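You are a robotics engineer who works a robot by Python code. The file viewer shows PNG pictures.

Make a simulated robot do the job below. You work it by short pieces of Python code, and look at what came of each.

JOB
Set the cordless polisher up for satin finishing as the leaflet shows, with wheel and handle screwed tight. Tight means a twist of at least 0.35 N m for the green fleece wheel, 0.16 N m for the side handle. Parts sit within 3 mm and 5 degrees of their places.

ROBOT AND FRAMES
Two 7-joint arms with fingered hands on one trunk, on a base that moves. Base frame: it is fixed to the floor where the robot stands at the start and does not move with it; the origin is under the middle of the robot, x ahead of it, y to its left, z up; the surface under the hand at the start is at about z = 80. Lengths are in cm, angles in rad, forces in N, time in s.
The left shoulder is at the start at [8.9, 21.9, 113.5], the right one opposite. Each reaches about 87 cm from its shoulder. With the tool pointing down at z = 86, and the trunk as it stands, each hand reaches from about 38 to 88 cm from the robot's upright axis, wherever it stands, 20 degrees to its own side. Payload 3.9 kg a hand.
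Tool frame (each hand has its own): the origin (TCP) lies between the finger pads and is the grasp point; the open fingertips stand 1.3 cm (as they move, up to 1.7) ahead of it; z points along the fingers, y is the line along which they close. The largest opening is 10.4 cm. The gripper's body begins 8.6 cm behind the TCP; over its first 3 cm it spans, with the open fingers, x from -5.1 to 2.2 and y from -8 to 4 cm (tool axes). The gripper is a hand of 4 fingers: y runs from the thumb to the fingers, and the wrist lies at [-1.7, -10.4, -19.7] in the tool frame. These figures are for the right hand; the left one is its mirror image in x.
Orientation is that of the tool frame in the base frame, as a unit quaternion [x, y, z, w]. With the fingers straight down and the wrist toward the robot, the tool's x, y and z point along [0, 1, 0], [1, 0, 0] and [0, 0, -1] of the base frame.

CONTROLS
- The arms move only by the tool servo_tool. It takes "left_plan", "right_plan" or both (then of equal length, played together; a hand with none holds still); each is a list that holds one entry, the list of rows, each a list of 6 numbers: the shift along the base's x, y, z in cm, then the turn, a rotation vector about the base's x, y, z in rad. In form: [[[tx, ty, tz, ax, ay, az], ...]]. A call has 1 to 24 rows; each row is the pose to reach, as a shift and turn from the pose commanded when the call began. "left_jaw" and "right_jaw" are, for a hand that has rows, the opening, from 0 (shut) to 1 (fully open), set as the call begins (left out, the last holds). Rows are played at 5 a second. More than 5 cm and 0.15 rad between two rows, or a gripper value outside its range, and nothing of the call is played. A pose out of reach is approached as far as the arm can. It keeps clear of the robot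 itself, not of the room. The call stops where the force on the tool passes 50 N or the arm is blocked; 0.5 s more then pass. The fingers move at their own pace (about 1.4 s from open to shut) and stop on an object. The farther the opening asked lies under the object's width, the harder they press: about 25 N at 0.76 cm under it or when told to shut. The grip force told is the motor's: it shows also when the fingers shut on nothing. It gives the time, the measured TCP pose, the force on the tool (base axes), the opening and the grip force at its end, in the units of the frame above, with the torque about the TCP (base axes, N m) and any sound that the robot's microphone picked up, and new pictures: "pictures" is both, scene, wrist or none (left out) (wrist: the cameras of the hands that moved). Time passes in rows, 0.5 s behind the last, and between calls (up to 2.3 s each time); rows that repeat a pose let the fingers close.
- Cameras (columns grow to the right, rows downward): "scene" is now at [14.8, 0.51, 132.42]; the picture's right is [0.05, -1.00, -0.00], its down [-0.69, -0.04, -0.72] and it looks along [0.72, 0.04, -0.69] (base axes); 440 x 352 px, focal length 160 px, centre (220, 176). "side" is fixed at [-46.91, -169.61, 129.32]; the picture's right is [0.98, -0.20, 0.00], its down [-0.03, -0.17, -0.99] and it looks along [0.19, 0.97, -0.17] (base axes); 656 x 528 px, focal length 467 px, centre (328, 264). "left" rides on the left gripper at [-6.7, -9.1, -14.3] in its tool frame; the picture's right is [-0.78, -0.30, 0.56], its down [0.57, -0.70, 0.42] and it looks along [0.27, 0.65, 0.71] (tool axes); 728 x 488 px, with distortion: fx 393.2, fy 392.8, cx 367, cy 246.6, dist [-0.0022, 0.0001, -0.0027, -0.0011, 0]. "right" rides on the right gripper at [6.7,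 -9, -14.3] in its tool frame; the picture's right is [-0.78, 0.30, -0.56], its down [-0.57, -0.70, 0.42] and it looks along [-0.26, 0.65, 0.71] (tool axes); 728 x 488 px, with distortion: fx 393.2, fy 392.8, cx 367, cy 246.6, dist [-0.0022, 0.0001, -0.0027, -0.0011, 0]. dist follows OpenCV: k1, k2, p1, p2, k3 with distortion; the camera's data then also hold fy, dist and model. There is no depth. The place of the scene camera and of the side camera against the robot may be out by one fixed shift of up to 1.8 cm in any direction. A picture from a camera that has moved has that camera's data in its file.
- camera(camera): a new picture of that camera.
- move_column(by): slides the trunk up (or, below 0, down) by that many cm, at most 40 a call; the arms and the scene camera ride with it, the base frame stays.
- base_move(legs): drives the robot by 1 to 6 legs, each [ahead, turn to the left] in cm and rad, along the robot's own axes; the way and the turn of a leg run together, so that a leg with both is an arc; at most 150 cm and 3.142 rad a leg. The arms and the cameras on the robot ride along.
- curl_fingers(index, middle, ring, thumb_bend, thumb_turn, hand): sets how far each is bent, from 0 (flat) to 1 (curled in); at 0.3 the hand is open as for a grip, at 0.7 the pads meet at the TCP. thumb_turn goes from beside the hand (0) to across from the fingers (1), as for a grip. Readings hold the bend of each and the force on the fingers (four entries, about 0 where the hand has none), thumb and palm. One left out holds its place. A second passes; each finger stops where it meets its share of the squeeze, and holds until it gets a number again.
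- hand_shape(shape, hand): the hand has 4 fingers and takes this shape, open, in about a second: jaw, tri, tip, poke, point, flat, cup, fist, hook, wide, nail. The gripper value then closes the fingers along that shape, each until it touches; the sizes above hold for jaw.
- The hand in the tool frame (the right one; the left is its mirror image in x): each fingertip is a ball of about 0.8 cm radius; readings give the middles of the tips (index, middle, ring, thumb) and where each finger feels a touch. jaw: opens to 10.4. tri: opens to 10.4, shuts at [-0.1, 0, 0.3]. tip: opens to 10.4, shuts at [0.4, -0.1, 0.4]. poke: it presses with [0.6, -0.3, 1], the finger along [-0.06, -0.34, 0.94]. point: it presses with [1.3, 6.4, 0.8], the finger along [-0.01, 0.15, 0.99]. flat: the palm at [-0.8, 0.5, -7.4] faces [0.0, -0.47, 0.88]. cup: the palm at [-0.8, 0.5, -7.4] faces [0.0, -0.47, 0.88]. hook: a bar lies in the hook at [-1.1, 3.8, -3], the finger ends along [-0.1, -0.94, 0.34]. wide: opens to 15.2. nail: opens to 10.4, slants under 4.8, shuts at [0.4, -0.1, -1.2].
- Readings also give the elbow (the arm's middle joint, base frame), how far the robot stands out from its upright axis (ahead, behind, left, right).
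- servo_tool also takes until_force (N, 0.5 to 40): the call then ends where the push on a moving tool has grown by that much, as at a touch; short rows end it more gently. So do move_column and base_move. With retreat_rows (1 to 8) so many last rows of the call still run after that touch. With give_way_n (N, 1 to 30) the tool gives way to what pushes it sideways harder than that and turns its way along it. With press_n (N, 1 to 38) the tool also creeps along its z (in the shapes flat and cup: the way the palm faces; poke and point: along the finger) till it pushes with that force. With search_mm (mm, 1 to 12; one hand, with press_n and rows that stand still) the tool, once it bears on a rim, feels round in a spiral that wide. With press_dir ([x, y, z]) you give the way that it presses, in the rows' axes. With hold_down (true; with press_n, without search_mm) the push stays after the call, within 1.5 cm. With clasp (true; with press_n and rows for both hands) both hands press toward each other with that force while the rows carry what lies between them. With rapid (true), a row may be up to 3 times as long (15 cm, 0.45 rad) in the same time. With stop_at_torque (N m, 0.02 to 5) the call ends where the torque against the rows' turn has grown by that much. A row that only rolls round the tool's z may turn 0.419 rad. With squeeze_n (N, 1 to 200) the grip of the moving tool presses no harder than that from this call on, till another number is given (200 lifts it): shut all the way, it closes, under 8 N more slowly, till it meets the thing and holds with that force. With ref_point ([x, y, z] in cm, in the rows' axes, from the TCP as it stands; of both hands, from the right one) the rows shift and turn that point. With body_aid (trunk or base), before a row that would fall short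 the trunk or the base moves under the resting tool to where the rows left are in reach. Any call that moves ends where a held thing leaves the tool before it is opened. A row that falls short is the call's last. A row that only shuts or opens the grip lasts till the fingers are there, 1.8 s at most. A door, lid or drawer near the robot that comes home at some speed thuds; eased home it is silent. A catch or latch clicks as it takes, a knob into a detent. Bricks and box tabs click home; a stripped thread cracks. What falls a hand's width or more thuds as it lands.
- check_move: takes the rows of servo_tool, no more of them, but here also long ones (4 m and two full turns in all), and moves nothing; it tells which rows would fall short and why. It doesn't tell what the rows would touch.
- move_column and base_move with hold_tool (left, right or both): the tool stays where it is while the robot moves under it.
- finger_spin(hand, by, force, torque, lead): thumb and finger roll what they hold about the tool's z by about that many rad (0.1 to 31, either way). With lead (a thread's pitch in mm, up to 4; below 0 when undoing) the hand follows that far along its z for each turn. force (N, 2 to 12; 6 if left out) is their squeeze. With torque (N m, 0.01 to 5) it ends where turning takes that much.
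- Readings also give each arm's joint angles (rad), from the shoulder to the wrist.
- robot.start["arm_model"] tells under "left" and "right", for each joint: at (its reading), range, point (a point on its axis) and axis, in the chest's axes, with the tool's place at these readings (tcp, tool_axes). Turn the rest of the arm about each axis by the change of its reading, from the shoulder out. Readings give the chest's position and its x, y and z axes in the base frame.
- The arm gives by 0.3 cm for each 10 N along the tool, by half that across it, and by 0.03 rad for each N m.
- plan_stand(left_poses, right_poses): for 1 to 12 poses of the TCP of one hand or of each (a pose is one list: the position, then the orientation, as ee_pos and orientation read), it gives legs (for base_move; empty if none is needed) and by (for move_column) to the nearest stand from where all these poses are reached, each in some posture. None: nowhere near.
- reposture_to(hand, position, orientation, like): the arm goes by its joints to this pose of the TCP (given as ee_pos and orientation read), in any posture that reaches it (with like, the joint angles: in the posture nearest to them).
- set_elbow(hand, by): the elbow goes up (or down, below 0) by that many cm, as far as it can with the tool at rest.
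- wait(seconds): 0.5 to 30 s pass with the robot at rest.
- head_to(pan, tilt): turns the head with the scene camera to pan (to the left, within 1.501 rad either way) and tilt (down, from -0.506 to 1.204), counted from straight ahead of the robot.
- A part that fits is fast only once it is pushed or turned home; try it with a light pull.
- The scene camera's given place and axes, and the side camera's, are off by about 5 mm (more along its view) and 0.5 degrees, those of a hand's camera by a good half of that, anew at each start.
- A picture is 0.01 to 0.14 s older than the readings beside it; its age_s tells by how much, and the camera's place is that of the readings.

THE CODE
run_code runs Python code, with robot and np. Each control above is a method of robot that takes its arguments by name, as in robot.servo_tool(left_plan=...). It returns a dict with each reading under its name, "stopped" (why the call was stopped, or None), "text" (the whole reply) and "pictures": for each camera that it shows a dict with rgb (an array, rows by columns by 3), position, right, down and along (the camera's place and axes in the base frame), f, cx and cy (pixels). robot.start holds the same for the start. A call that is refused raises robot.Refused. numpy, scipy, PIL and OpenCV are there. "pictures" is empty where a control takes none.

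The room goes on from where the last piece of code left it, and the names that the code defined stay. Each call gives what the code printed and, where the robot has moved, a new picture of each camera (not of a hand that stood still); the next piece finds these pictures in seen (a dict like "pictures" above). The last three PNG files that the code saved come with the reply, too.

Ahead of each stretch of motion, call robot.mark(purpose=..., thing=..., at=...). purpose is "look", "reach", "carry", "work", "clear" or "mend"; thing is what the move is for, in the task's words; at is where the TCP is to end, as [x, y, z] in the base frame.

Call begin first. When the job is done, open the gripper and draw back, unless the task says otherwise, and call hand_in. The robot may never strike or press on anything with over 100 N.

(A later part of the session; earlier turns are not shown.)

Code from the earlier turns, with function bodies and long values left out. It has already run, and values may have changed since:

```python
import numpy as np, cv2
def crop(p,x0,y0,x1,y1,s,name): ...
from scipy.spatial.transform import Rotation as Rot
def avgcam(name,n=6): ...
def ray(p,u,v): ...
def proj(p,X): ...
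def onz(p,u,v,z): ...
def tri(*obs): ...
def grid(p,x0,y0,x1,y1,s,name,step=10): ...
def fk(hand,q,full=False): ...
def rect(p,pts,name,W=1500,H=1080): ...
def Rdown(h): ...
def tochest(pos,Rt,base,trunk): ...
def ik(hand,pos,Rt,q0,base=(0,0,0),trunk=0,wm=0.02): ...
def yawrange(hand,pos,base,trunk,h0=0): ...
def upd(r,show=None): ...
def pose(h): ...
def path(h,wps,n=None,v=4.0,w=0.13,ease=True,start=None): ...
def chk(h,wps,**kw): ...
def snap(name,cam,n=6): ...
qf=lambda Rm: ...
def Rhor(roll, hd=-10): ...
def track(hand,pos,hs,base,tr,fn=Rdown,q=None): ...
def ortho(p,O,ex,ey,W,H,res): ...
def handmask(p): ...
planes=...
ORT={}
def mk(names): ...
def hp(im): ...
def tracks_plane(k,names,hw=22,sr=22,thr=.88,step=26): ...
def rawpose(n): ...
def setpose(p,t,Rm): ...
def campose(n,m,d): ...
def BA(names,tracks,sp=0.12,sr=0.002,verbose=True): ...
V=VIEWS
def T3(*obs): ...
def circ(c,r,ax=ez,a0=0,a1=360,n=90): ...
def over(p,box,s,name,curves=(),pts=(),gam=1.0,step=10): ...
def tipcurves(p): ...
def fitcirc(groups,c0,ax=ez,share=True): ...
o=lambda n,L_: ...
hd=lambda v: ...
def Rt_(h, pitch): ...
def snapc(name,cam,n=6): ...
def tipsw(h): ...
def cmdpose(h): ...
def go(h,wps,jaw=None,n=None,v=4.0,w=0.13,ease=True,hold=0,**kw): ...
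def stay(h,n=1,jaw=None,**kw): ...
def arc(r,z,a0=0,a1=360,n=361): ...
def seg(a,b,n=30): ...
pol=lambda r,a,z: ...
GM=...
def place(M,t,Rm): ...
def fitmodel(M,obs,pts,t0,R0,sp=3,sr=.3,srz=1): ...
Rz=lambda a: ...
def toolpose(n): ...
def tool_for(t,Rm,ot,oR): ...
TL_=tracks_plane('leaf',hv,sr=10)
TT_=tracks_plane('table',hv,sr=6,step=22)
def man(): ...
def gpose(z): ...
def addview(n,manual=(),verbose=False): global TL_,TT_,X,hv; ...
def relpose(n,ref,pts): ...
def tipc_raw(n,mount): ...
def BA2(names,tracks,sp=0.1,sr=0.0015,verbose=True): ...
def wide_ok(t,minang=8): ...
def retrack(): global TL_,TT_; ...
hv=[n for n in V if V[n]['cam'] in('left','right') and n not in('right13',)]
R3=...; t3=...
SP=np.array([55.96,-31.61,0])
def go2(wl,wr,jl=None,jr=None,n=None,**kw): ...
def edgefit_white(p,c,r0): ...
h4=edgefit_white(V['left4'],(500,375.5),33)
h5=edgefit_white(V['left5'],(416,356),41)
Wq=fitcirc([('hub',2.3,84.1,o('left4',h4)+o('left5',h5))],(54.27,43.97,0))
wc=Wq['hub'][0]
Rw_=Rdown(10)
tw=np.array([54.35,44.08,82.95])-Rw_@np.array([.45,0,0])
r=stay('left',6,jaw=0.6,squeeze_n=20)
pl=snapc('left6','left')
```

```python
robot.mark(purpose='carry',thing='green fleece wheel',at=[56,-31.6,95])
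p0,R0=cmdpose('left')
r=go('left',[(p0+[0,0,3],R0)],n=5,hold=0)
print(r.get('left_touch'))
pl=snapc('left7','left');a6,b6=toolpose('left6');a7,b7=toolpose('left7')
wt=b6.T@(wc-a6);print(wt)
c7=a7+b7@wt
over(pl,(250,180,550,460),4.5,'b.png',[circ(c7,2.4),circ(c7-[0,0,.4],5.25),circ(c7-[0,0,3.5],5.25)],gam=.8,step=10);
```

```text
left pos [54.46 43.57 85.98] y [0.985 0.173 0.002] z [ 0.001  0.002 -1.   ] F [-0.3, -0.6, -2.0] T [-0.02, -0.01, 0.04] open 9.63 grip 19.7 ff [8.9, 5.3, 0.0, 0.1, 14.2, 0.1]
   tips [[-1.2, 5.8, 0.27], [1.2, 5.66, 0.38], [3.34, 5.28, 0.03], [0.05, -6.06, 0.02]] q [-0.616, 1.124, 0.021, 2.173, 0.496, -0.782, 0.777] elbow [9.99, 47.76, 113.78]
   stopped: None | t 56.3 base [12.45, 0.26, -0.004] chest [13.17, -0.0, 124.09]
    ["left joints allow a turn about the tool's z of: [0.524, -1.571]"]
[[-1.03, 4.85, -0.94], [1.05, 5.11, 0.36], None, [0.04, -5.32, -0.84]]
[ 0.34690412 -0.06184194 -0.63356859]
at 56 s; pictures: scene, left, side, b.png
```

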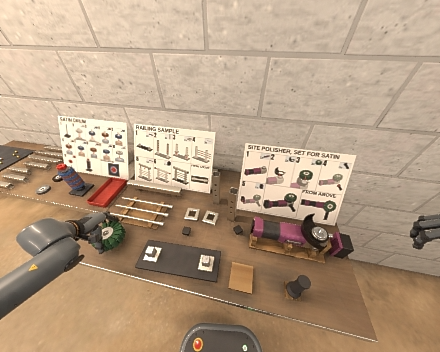

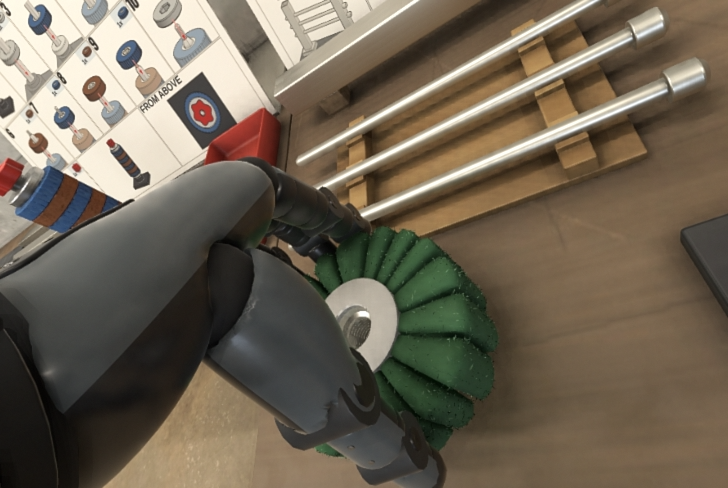

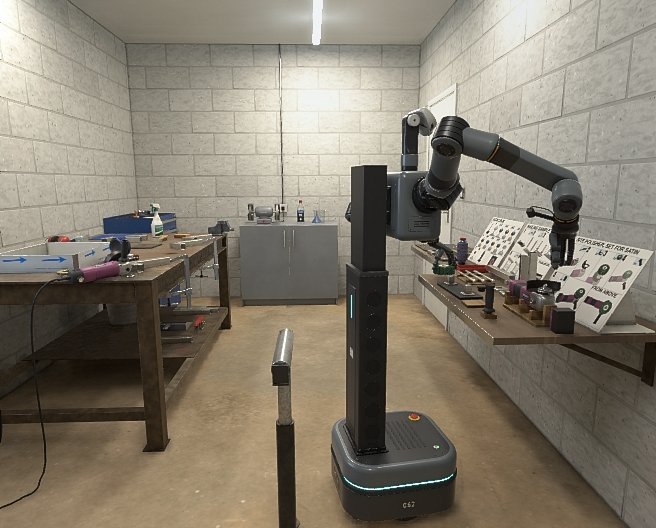

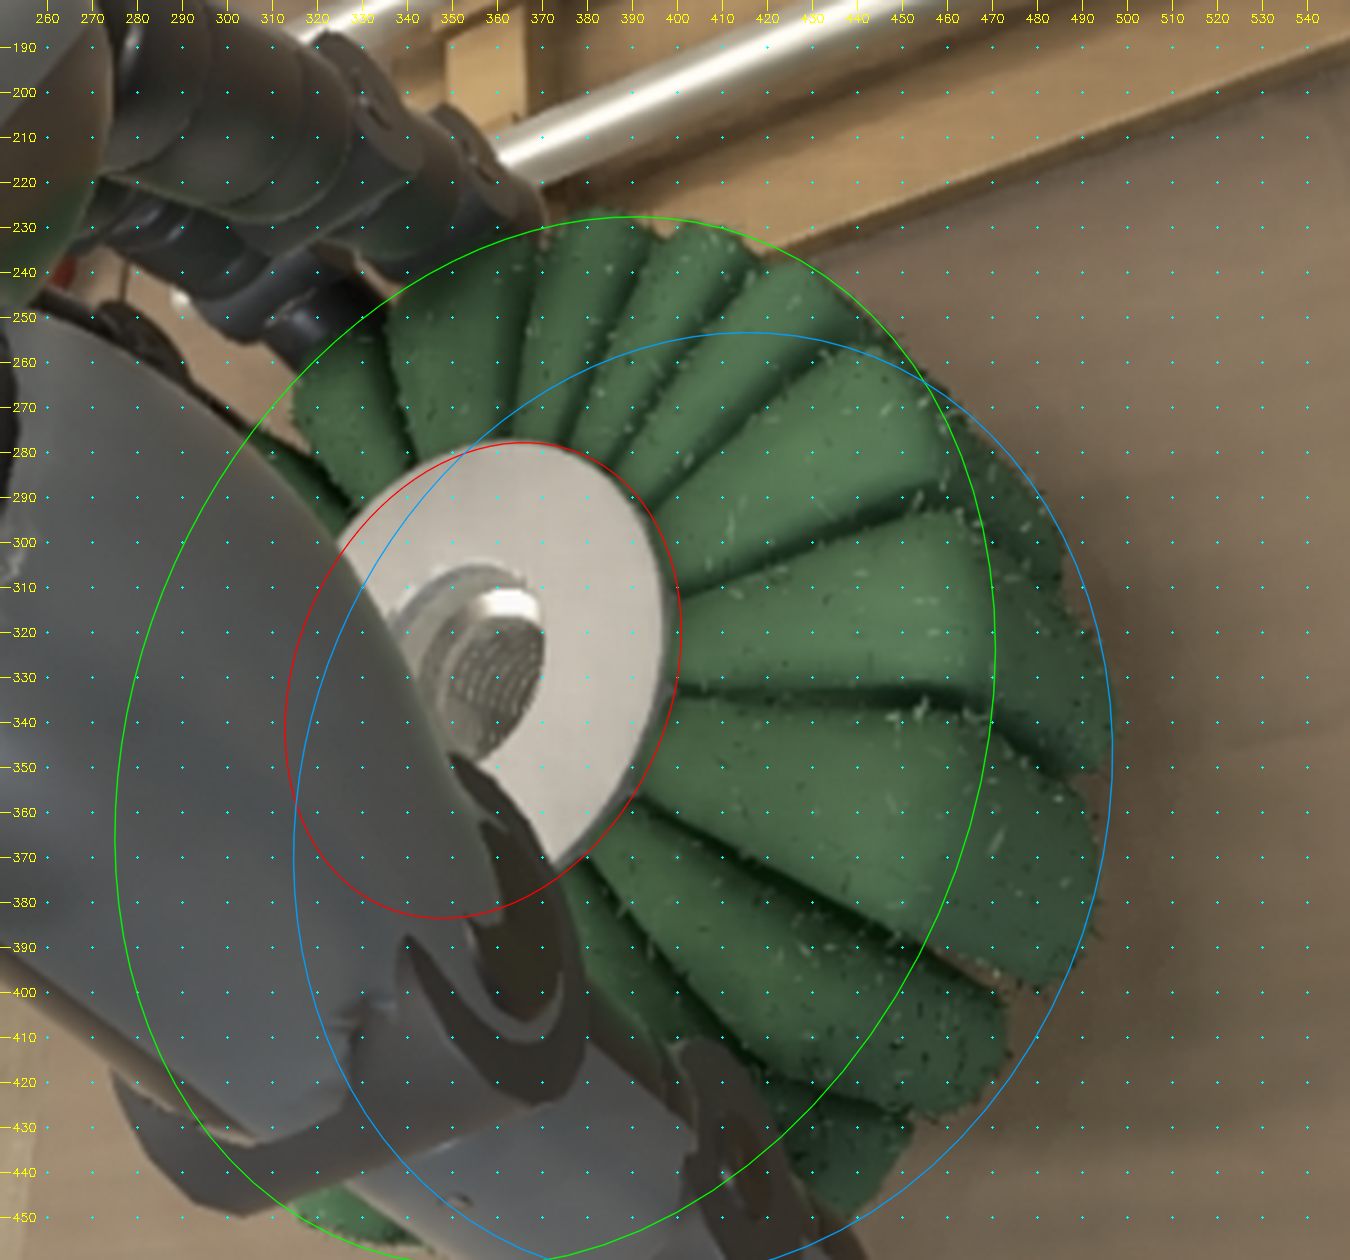

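```python
def lw(z,h,wt_=None):  # left TCP pose with the wheel's top centre at height z over the spindle
    Rm=Rdown(h);return SP+[0,0,z]-Rm@(wt if wt_ is None else wt_),Rm
wt=np.array([.4,-.05,-.85])
for h0 in(15,10,0,-10):
    wps=[((53,30,96),Rdown(5)),((52,0,102),Rdown(0)),lw(101,h0),lw(97,h0)]
    rows=path('left',wps,n=12,ease=False)
    w2=wps+[lw(97,h) for h in range(h0-15,-171,-15)]
    p0,R0=cmdpose('left');rows=[[float(x) for x in np.r_[np.array(a)-p0,Rot.from_matrix(b@R0.T).as_rotvec()]] for a,b in w2]
    print(h0,[round(hd(b[:,1])) for a,b in w2],robot.check_move(left_plan=[rows])['text'].split('\n')[0])
```

```text
15 [5, 0, 15, 15, 0, -15, -30, -45, -60, -75, -90, -105, -120, -135, -150, -165] left hand would fall short: row 2, 3, 4, 5, 6, 7, 8, 9, 10, 11, 12, 13, 14, 15, 16 (row 2: joint 2, 4 at its end (1 is at the shoulder); short by 29.5 cm and 0.07 rad; no clear posture reaches the last pose from here; it does with the tool turned by [-0.262, -0.454, 0.0] rad about the base axes; with body_aid the robot looks for a place from which the rows are in reach)
10 [5, 0, 10, 10, -5, -20, -35, -50, -65, -80, -95, -110, -125, -140, -155, -170] left hand would fall short: row 2, 3, 4, 5, 6, 7, 8, 9, 10, 11, 12, 13, 14, 15, 16 (row 2: joint 2, 4 at its end (1 is at the shoulder); short by 29.5 cm and 0.07 rad; no clear posture reaches the last pose from here; it does with the tool turned by [-0.297, -0.436, 0.0] rad about the base axes; with body_aid the robot looks for a place from which the rows are in reach)
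0 [5, 0, 0, 0, -15, -30, -45, -60, -75, -90, -105, -120, -135, -150, -165] left hand would fall short: row 2, 3, 4, 5, 6, 7, 8, 9, 10, 11, 12, 13, 14, 15 (row 2: joint 2, 4 at its end (1 is at the shoulder); short by 29.5 cm and 0.07 rad; no clear posture reaches the last pose from here; it does with the tool turned by [-0.262, -0.454, 0.0] rad about the base axes; with body_aid the robot looks for a place from which the rows are in reach)
-10 [5, 0, -10, -10, -25, -40, -55, -70, -85, -100, -115, -130, -145, -160] left hand would fall short: row 2, 3, 4, 5, 6, 7, 8, 9, 10, 11, 12, 13, 14 (row 2: joint 2, 4 at its end (1 is at the shoulder); short by 29.5 cm and 0.07 rad; no clear posture reaches the last pose from here; it does with the tool turned by [-0.227, -0.471, 0.0] rad about the base axes; with body_aid the robot looks for a place from which the rows are in reach)
at 56 s; pictures: scene, side
```

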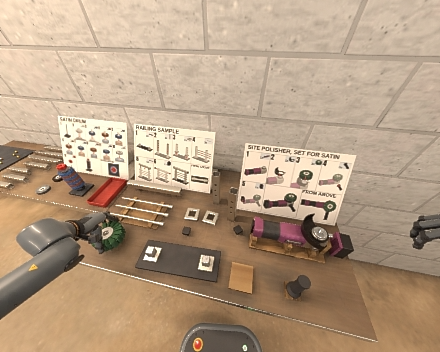

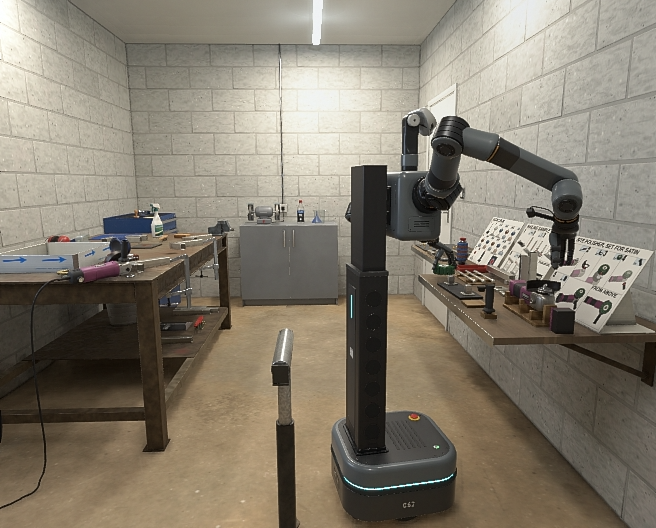

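```python
def chkw(h,w2):
    p0,R0=cmdpose(h);rows=[[float(x) for x in np.r_[np.array(a)-p0,Rot.from_matrix(b@R0.T).as_rotvec()]] for a,b in w2]
    print([round(hd(b[:,1])) for a,b in w2],robot.check_move(**{h+'_plan':[rows]})['text'].split('\n')[0])
for h0 in(10,0,-10,-20):
    wps=[((56,32,91),Rdown(-15)),((57,15,93),Rdown(-35)),((56,-2,97.5),Rdown(-30)),((56,-18,100),Rdown(-20)),lw(101,h0),lw(97,h0)]
    chkw('left',wps+[lw(97,h) for h in range(h0-15,-171,-15)])
```

```text
[-15, -35, -30, -20, 10, 10, -5, -20, -35, -50, -65, -80, -95, -110, -125, -140, -155, -170] left hand would fall short: row 5, 6, 7, 16, 17, 18 (row 5: the arm would meet the robot's body; short by 2.4 cm and 0.087 rad; no clear posture reaches the last pose from here; it does with the tool turned by [-0.297, -0.436, 0.0] rad about the base axes; with body_aid the robot looks for a place from which the rows are in reach)
[-15, -35, -30, -20, 0, 0, -15, -30, -45, -60, -75, -90, -105, -120, -135, -150, -165] left hand would fall short: row 5, 6, 15, 16, 17 (row 5: the arm would meet the robot's body; short by 0.8 cm and 0.017 rad; no clear posture reaches the last pose from here; it does with the tool turned by [-0.262, -0.454, 0.0] rad about the base axes; with body_aid the robot looks for a place from which the rows are in reach)
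[-15, -35, -30, -20, -10, -10, -25, -40, -55, -70, -85, -100, -115, -130, -145, -160] left hand would fall short: row 15, 16 (row 15: the arm would meet the robot's body; short by 0.1 cm and 0.279 rad; no clear posture reaches the last pose from here; it does with the tool turned by [-0.227, -0.471, 0.0] rad about the base axes; with body_aid the robot looks for a place from which the rows are in reach)
[-15, -35, -30, -20, -20, -20, -35, -50, -65, -80, -95, -110, -125, -140, -155, -170] left hand would fall short: row 14, 15, 16 (row 14: the arm would meet the robot's body; short by 0.1 cm and 0.175 rad; no clear posture reaches the last pose from here; it does with the tool turned by [-0.297, -0.436, 0.0] rad about the base axes; with body_aid the robot looks for a place from which the rows are in reach)
at 56 s; pictures: scene, side
```

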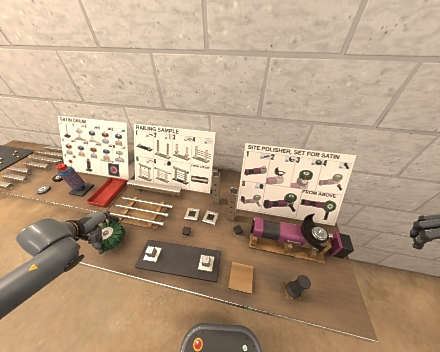

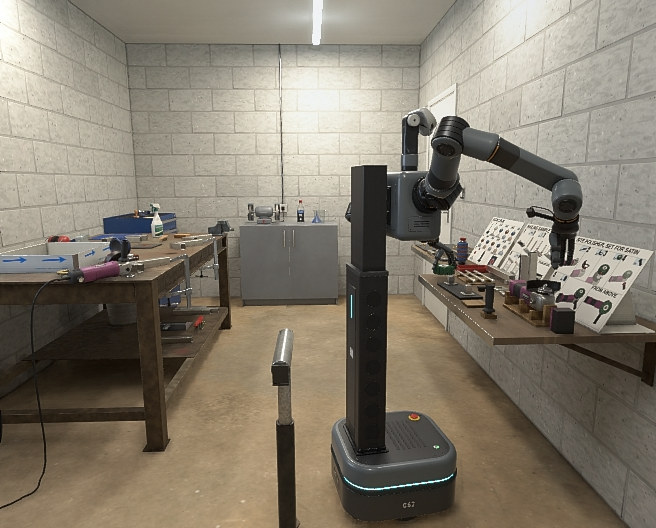

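```python
print('post top',T3(('left0',507.5,188),('left2',629,358)))
wps=[((55.5,33,91),Rdown(-15)),((56,15,94),Rdown(-42)),((54,-2,98.5),Rdown(-42)),((55,-18,100.3),Rdown(-25)),lw(100,-12)]
rows=path('left',wps,n=24,start=cmdpose('left'))
t=robot.check_move(left_plan=[rows])['text'];print(t)
if t.startswith('every'):
    r=go('left',wps,n=24)
    print(r.get('left_touch'))
    pl=snapc('left8','left');pr=snapc('right16','right');a,b=toolpose('left8');c=a+b@wt;print(c)
    cs=[circ(c,2.4),circ(c-[0,0,.4],5.25),circ(c-[0,0,3.6],5.25)]
    over(pl,(250,180,600,488),4,'a.png',cs+place(GM,t3,R3),gam=.8,step=20);
    over(pr,(250,50,450,260),6,'b.png',cs,gam=.8,step=10);
```

```text
post top (array([67.08, -2.3 , 98.59]), [0.09, 0.09])
every row is in reach
left fingertips at the last pose, as now bent (base frame): [[61.3, -34.3, 98.9], [61.7, -32.1, 98.8], [61.8, -29.7, 99.2], [49.9, -30.7, 99.1]]
left pos [ 55.76 -32.09  99.09] y [ 0.978 -0.209 -0.003] z [-0.003 -0.003 -1.   ] F [0.1, 0.2, -2.5] T [-0.03, -0.01, -0.03] open 10.01 grip 19.9 ff [10.0, 9.1, 2.0, 0.0, 19.6, 0.1]
   tips [[-1.23, 5.52, 0.41], [1.08, 5.47, 0.5], [3.34, 4.9, 0.15], [0.07, -6.29, 0.03]] q [1.445, -0.194, -1.389, 1.342, 0.689, -1.515, 1.641] elbow [46.05, 7.06, 118.52]
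   stopped: None | t 61.6 base [12.45, 0.26, -0.004] chest [13.15, -0.05, 124.27]
    ["left joints allow a turn about the tool's z of: [1.92, 0.0]"]
[[-1.02, 4.74, -0.51], [0.95, 4.99, 0.42], [3.17, 4.33, 0.03], [0.02, -5.54, -0.57]]
[ 55.87687138 -31.68087833 100.05222915]
at 62 s; pictures: scene, left, side, a.png, b.png
```

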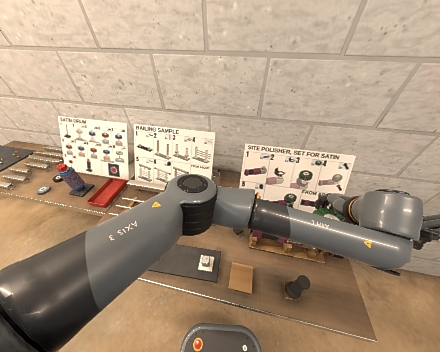

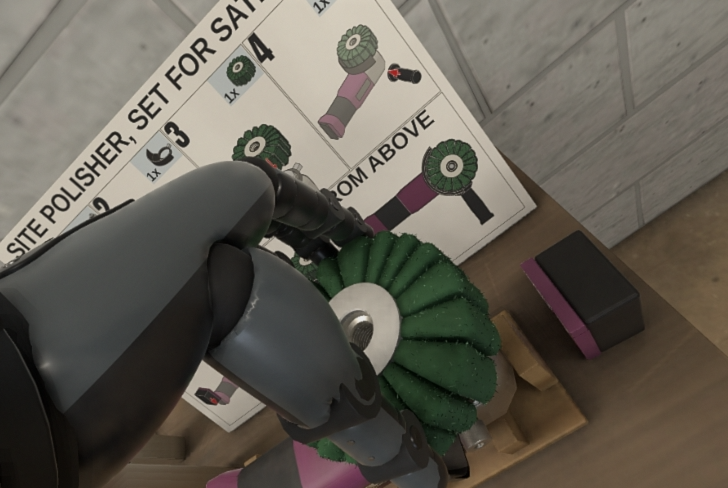

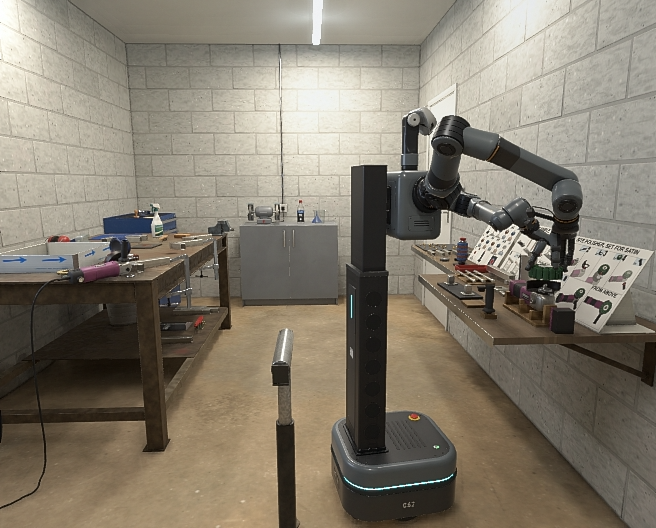

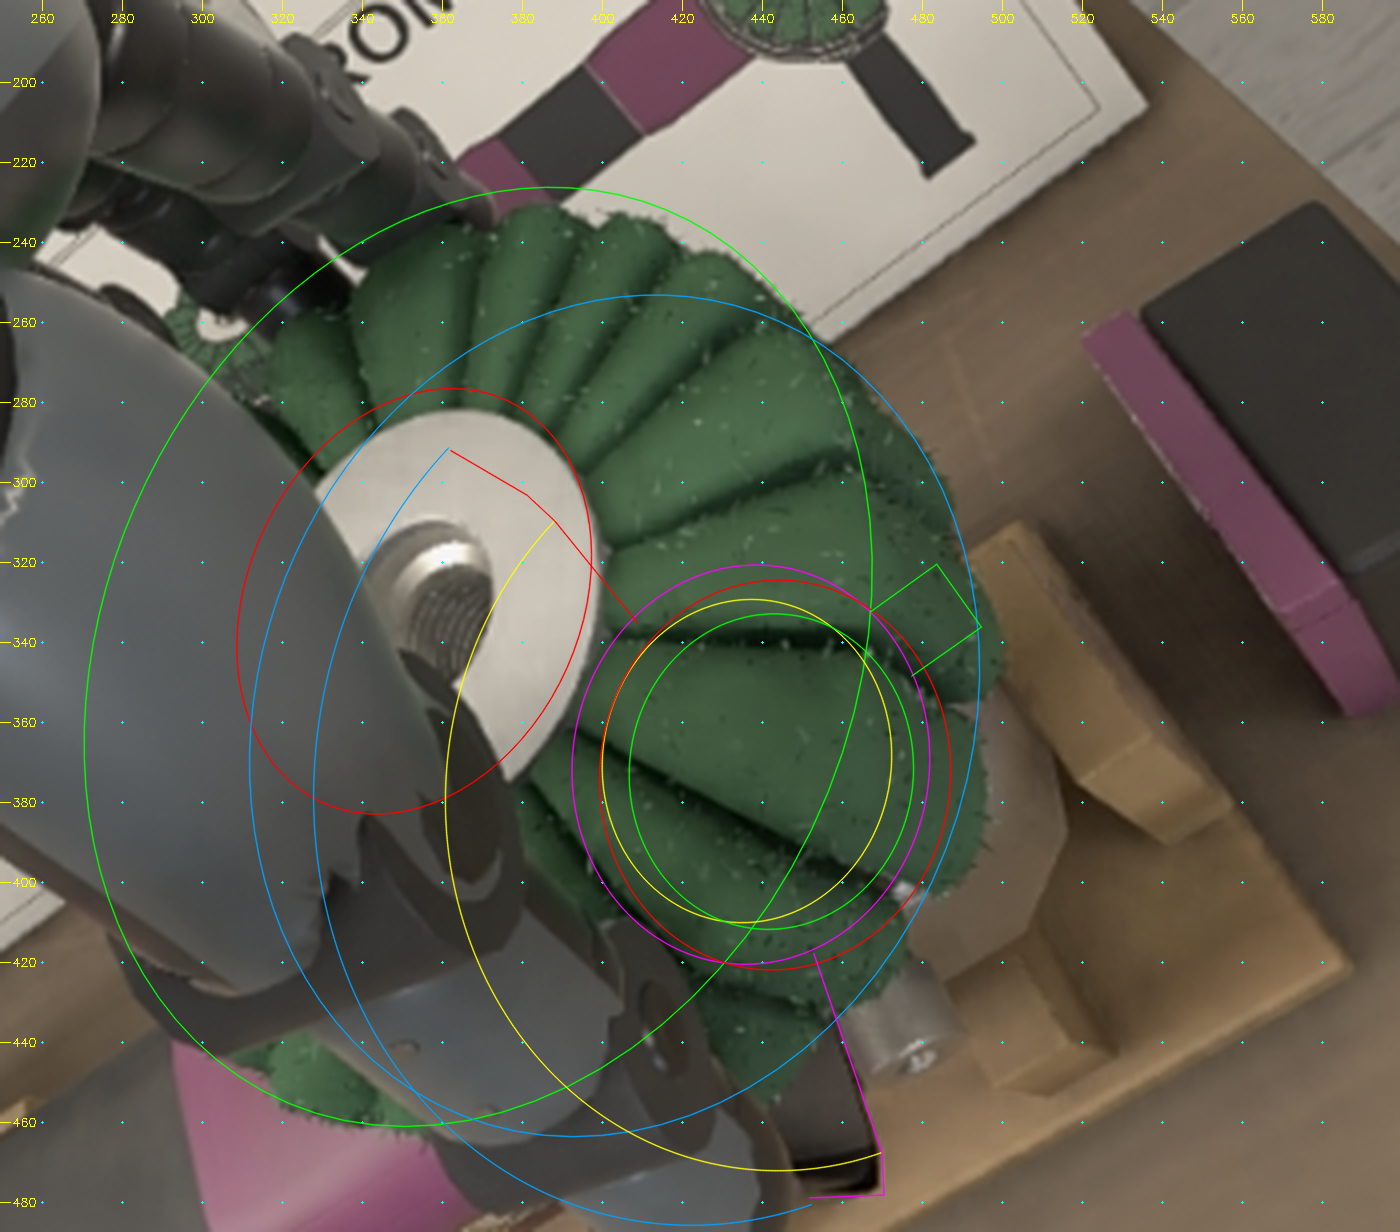

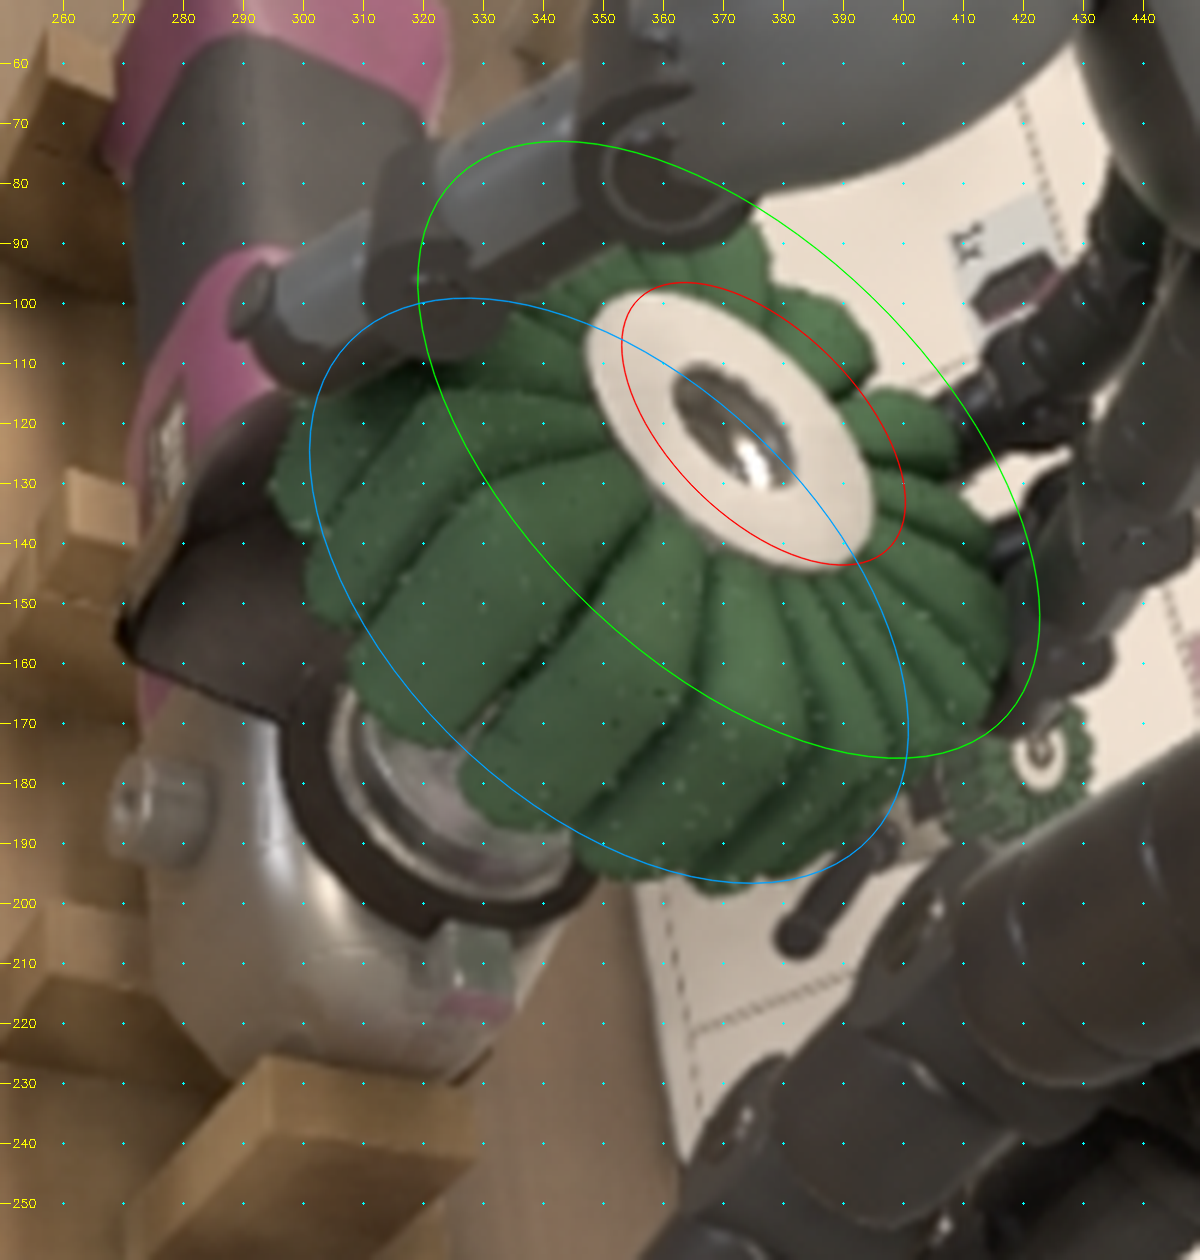

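```python
def localize(n,manual=(),verbose=True):
    """refine only view n against the calibrated views, through patches on the leaflet and the bench"""
    mk([n]);pts=[]
    for k,sr_,st in(('leaf',10,26),('table',6,22)):
        O,ex_,ey_,W,H,res=planes[k];hw=22;er=np.ones((2*hw+9,2*hw+9),np.uint8)
        Gn=hp(ORT[n,k][0]);Mn=cv2.erode(ORT[n,k][1],er)
        for m in hv:
            if (m,k) not in GC:GC[m,k]=(hp(ORT[m,k][0]),cv2.erode(ORT[m,k][1],er))
        for kk,Xt,obs in (TL_ if k=='leaf' else TT_):
            x=int(round((Xt-O)@ex_/res));y=int(round((Xt-O)@ey_/res));ref=obs[0][0]
            if not(hw+sr_<=x<W-hw-sr_ and hw+sr_<=y<H-hw-sr_) or not Mn[y,x]:continue
            c=cv2.matchTemplate(Gn[y-hw-sr_:y+hw+sr_+1,x-hw-sr_:x+hw+sr_+1],GC[ref,k][0][y-hw:y+hw+1,x-hw:x+hw+1],cv2.TM_CCOEFF_NORMED)
            j,i=np.unravel_index(c.argmax(),c.shape)
            if c[j,i]<(.88 if k=='leaf' else .7) or min(i,j)==0 or max(i,j)==2*sr_:continue
            dx=.5*(c[j,i-1]-c[j,i+1])/(c[j,i-1]-2*c[j,i]+c[j,i+1]);dy=.5*(c[j-1,i]-c[j+1,i])/(c[j-1,i]-2*c[j,i]+c[j+1,i])
            X0=O+x*res*ex_+y*res*ey_;pts.append((X0,*proj(V[n],X0+(i-sr_+dx)*res*ex_+(j-sr_+dy)*res*ey_)[0]))
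    pts+=list(manual)*3
    if pts:
        relpose(n,None,pts);e=np.linalg.norm(proj(V[n],np.array([x[0] for x in pts]))-np.array([x[1:] for x in pts]),axis=1);print(n,len(pts),'pts, med err',np.median(e).round(2))
    else:print(n,'no matches')
GC={};retrack();X=BA2(hv,TL_+TT_+man()*2,verbose=False);retrack();GC={}
for n in('left8','right15','right16'):localize(n)
def snapedges(p,C,w=4,pol=None,ch=0,step=6,minc=25):
    g=cv2.GaussianBlur((p['rgb'][...,ch] if ch is not None else p['rgb'].mean(2)).astype(np.float32),(0,0),.6);uv=proj(p,C);out=[]
    for i in range(1,len(uv)-1,step):
        t=uv[i+1]-uv[i-1];t/=np.linalg.norm(t)+1e-9;nn=np.array([t[1],-t[0]])
        if nn@(uv[i]-uv.mean(0))<0:nn=-nn
        s=np.arange(-w,w+.01,.1);P_=uv[i]+s[:,None]*nn
        val=cv2.remap(g,P_[:,0].astype(np.float32)[None],P_[:,1].astype(np.float32)[None],cv2.INTER_CUBIC)[0]
        d=np.gradient(cv2.GaussianBlur(val[None],(0,0),4)[0])*10;d=np.abs(d) if pol is None else d*pol;k=d.argmax()
        if d[k]>minc and 2<k<len(s)-3:out.append(tuple(P_[k]))
    return out
HM={'hub':arc(2.38,0)}
def fit_hub(views,c0,R0=np.eye(3),sp=.5,sr=.05):
    c,Rm=c0,R0
    for w in(7,3):
        obs=[]
        for n in views:
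            e=snapedges(V[n],HM['hub']@Rm.T+c,w=w,pol=-1,step=10,minc=15)
            e=[q for q in e if V[n]['rgb'][int(q[1]),int(q[0])].max()>0 and greenish(V[n],q,proj(V[n],c)[0])]
            obs.append((n,'hub',e))
        print([len(x[2]) for x in obs],end=' ');c,Rm=fitmodel(HM,obs,[],c,Rm,sp=sp,sr=sr,srz=.001)
    return c,Rm,obs
def greenish(p,q,cen):
    d=np.array(q)-cen;d=d/np.linalg.norm(d);u,v=np.round(np.array(q)+5*d).astype(int)
    if not(0<=u<728 and 0<=v<488):return False
    r_,g_,b_=p['rgb'][v,u].astype(int);return g_>r_+8 and g_>b_+8
cW,RW,obs=fit_hub(['left8','right16'],c+[-.2,0,-.3])
cs=[circ(cW,2.38,RW[:,2]),circ(cW-.4*RW[:,2],5.25,RW[:,2]),circ(cW-3.6*RW[:,2],5.25,RW[:,2])]
over(V['left8'],(250,180,600,488),3.6,'a.png',cs+place(GM,t3,R3),gam=.8,step=20);
over(V['right16'],(250,50,450,260),5.5,'b.png',cs+place(GM,t3,R3),gam=.8,step=10);
a,b=toolpose('left8');print(a,cmdpose('left')[0],b.T@(cW-a))
```

```text
cost 146 it 5 {'left': array([-7.640e-02, -1.986e-01, -1.960e-01,  3.600e-03,  3.200e-03,
        1.000e-04]), 'right': array([-0.1278,  0.1065, -0.1854,  0.0043, -0.0017,  0.0015])} planes [ 7.9899e+01 -6.1000e-02  0.0000e+00 -0.0000e+00]
d [-0.116 -0.034  0.046  0.001  0.001  0.001]
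left8 29 pts, med err 0.11
d [ 0.027 -0.036  0.067  0.002  0.001  0.   ]
right15 157 pts, med err 0.08
d [ 0.045 -0.044  0.109  0.001 -0.    -0.   ]
right16 87 pts, med err 0.06
[20, 36] t [ 55.62 -31.59  99.84] heading -0.0 z [0.008 0.015 1.   ] rms 0.21 sd [0.031 0.02  0.034 0.011 0.009 0.001]
[19, 36] t [ 55.62 -31.59  99.84] heading -0.0 z [0.008 0.016 1.   ] rms 0.18 sd [0.031 0.021 0.034 0.011 0.009 0.001]
[ 55.70103437 -32.09643712  99.24237517] [ 55.88339256 -31.96854894  99.23106454] [ 0.47615072 -0.18427281 -0.59985449]
at 62 s; pictures: scene, side, a.png, b.png
```

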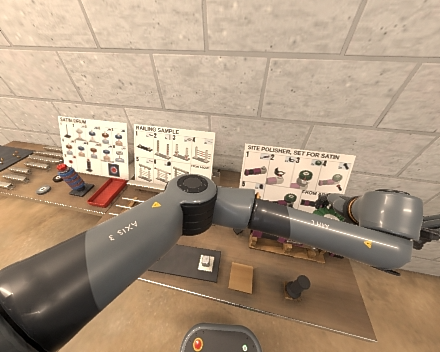

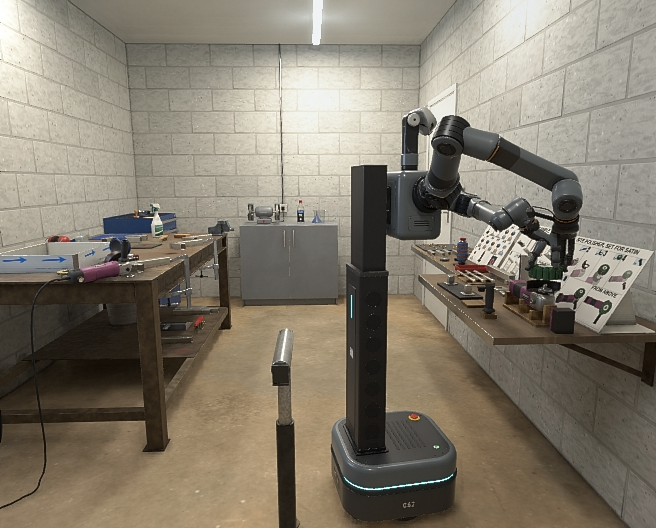

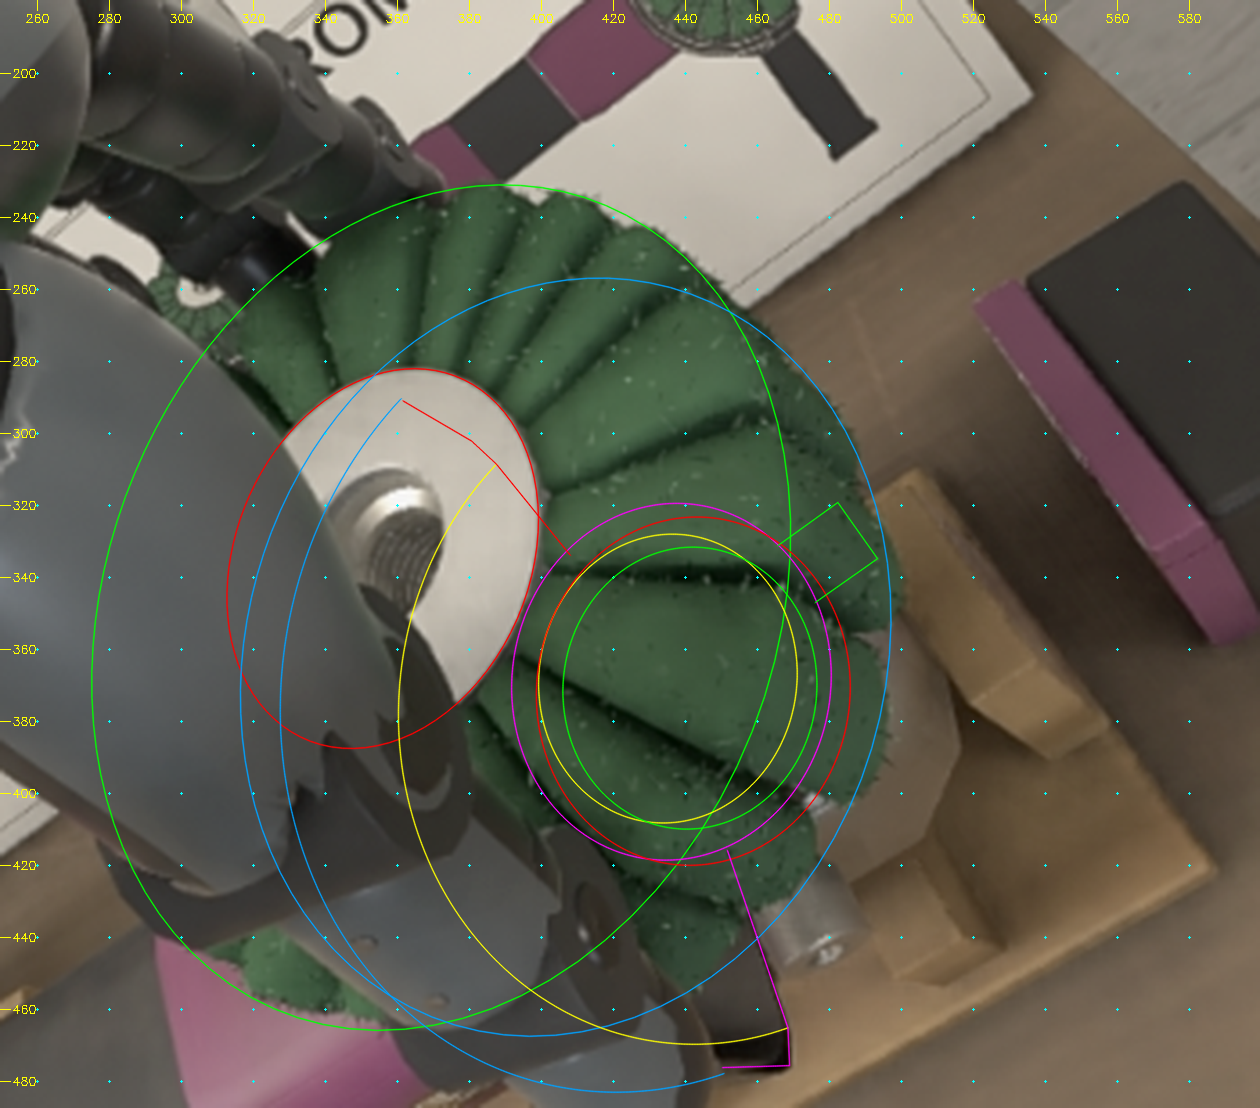

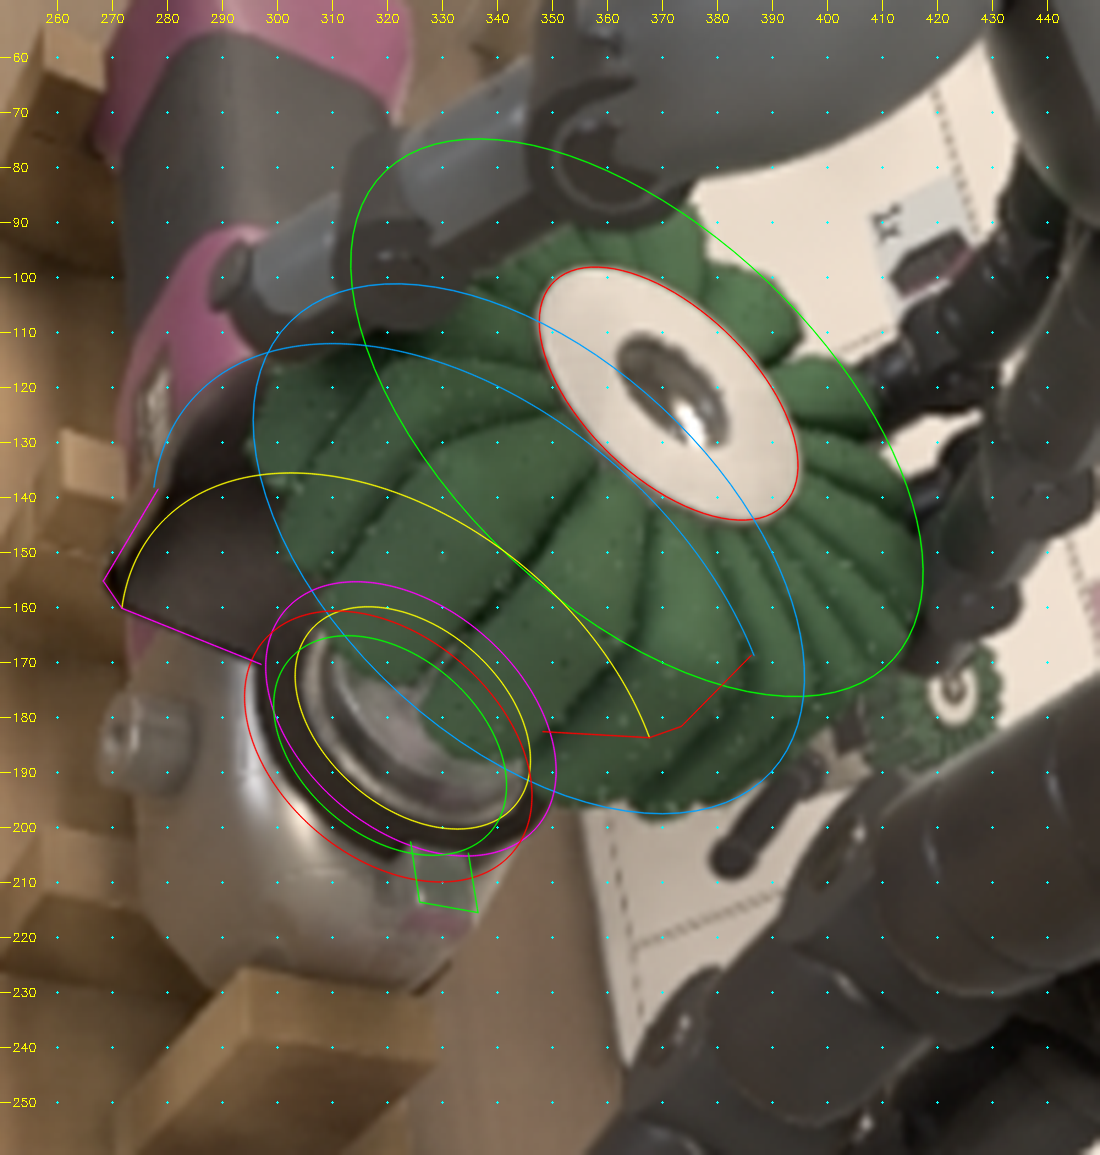

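```python
p0,R0=cmdpose('left')
d=SP[:2]-(cW-3.9*RW[:,2])[:2];print(d)
def lwd(z):return (p0+np.r_[d,z-cW[2]],R0)
r=go('left',[lwd(98.4),lwd(97.6),lwd(95.9)],n=14,ease=False,until_force=4)
print(r.get('left_touch'))
pl=snapc('left9','left');pr=snapc('right17','right');localize('left9')
setpose(V['right17'],V['right16']['position'],np.c_[V['right16']['right'],V['right16']['down'],V['right16']['along']])
a2,b2=toolpose('left9');c=a2+b2@(b.T@(cW-a));print(c)
cW2,RW2,obs=fit_hub(['left9','right17'],c)
cs=[circ(cW2,2.38,RW2[:,2]),circ(cW2-.4*RW2[:,2],5.25,RW2[:,2]),circ(cW2-3.6*RW2[:,2],5.25,RW2[:,2])]
over(V['right17'],(250,50,450,260),5.5,'b.png',cs,gam=.8,step=10);
```

```text
[0.36995201 0.04354264]
left pos [ 56.21 -32.07  96.19] y [ 0.978 -0.209  0.006] z [ 0.005 -0.006 -1.   ] F [-0.5, -1.5, -2.4] T [-0.07, -0.29, 0.06] open 10.07 grip 19.8 ff [10.9, 8.4, 2.0, 0.0, 18.2, 0.0]
   tips [[-1.23, 5.52, 0.41], [1.03, 5.3, 0.54], [3.35, 4.77, 0.09], [0.07, -6.29, 0.03]] q [1.689, -0.155, -1.623, 1.347, 0.946, -1.292, 1.827] elbow [46.88, 6.01, 124.14]
   stopped: stopped in row 13 (left hand): the force on the tool changed by as much as was asked; the commanded pose now lies on the row's line, as far along as the tool got | t 64.7 base [12.45, 0.26, -0.004] chest [13.09, -0.21, 123.98]
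    ["left joints allow a turn about the tool's z of: [1.92, 0.0]", "stopped in row 13 (left hand): the force on the tool changed by as much as was asked; the commanded pose now lies on the row's line, as far along as the tool got"]
[[-1.05, 4.8, -0.38], [1.02, 4.88, 0.5], [3.12, 4.25, 0.12], [-0.05, -5.52, -0.52]]
d [ 0.023 -0.063  0.026 -0.002  0.001  0.001]
left9 54 pts, med err 0.08
[ 56.09428059 -31.5798535   96.84047022]
[19, 31] t [ 56.04 -31.6   96.75] heading -0.0 z [-0.004 -0.008  1.   ] rms 0.18 sd [0.04  0.023 0.049 0.013 0.01  0.001]
[19, 30] t [ 56.04 -31.6   96.76] heading -0.0 z [-0.002 -0.008  1.   ] rms 0.18 sd [0.041 0.023 0.05  0.014 0.01  0.001]
at 65 s; pictures: scene, left, side, b.png
```

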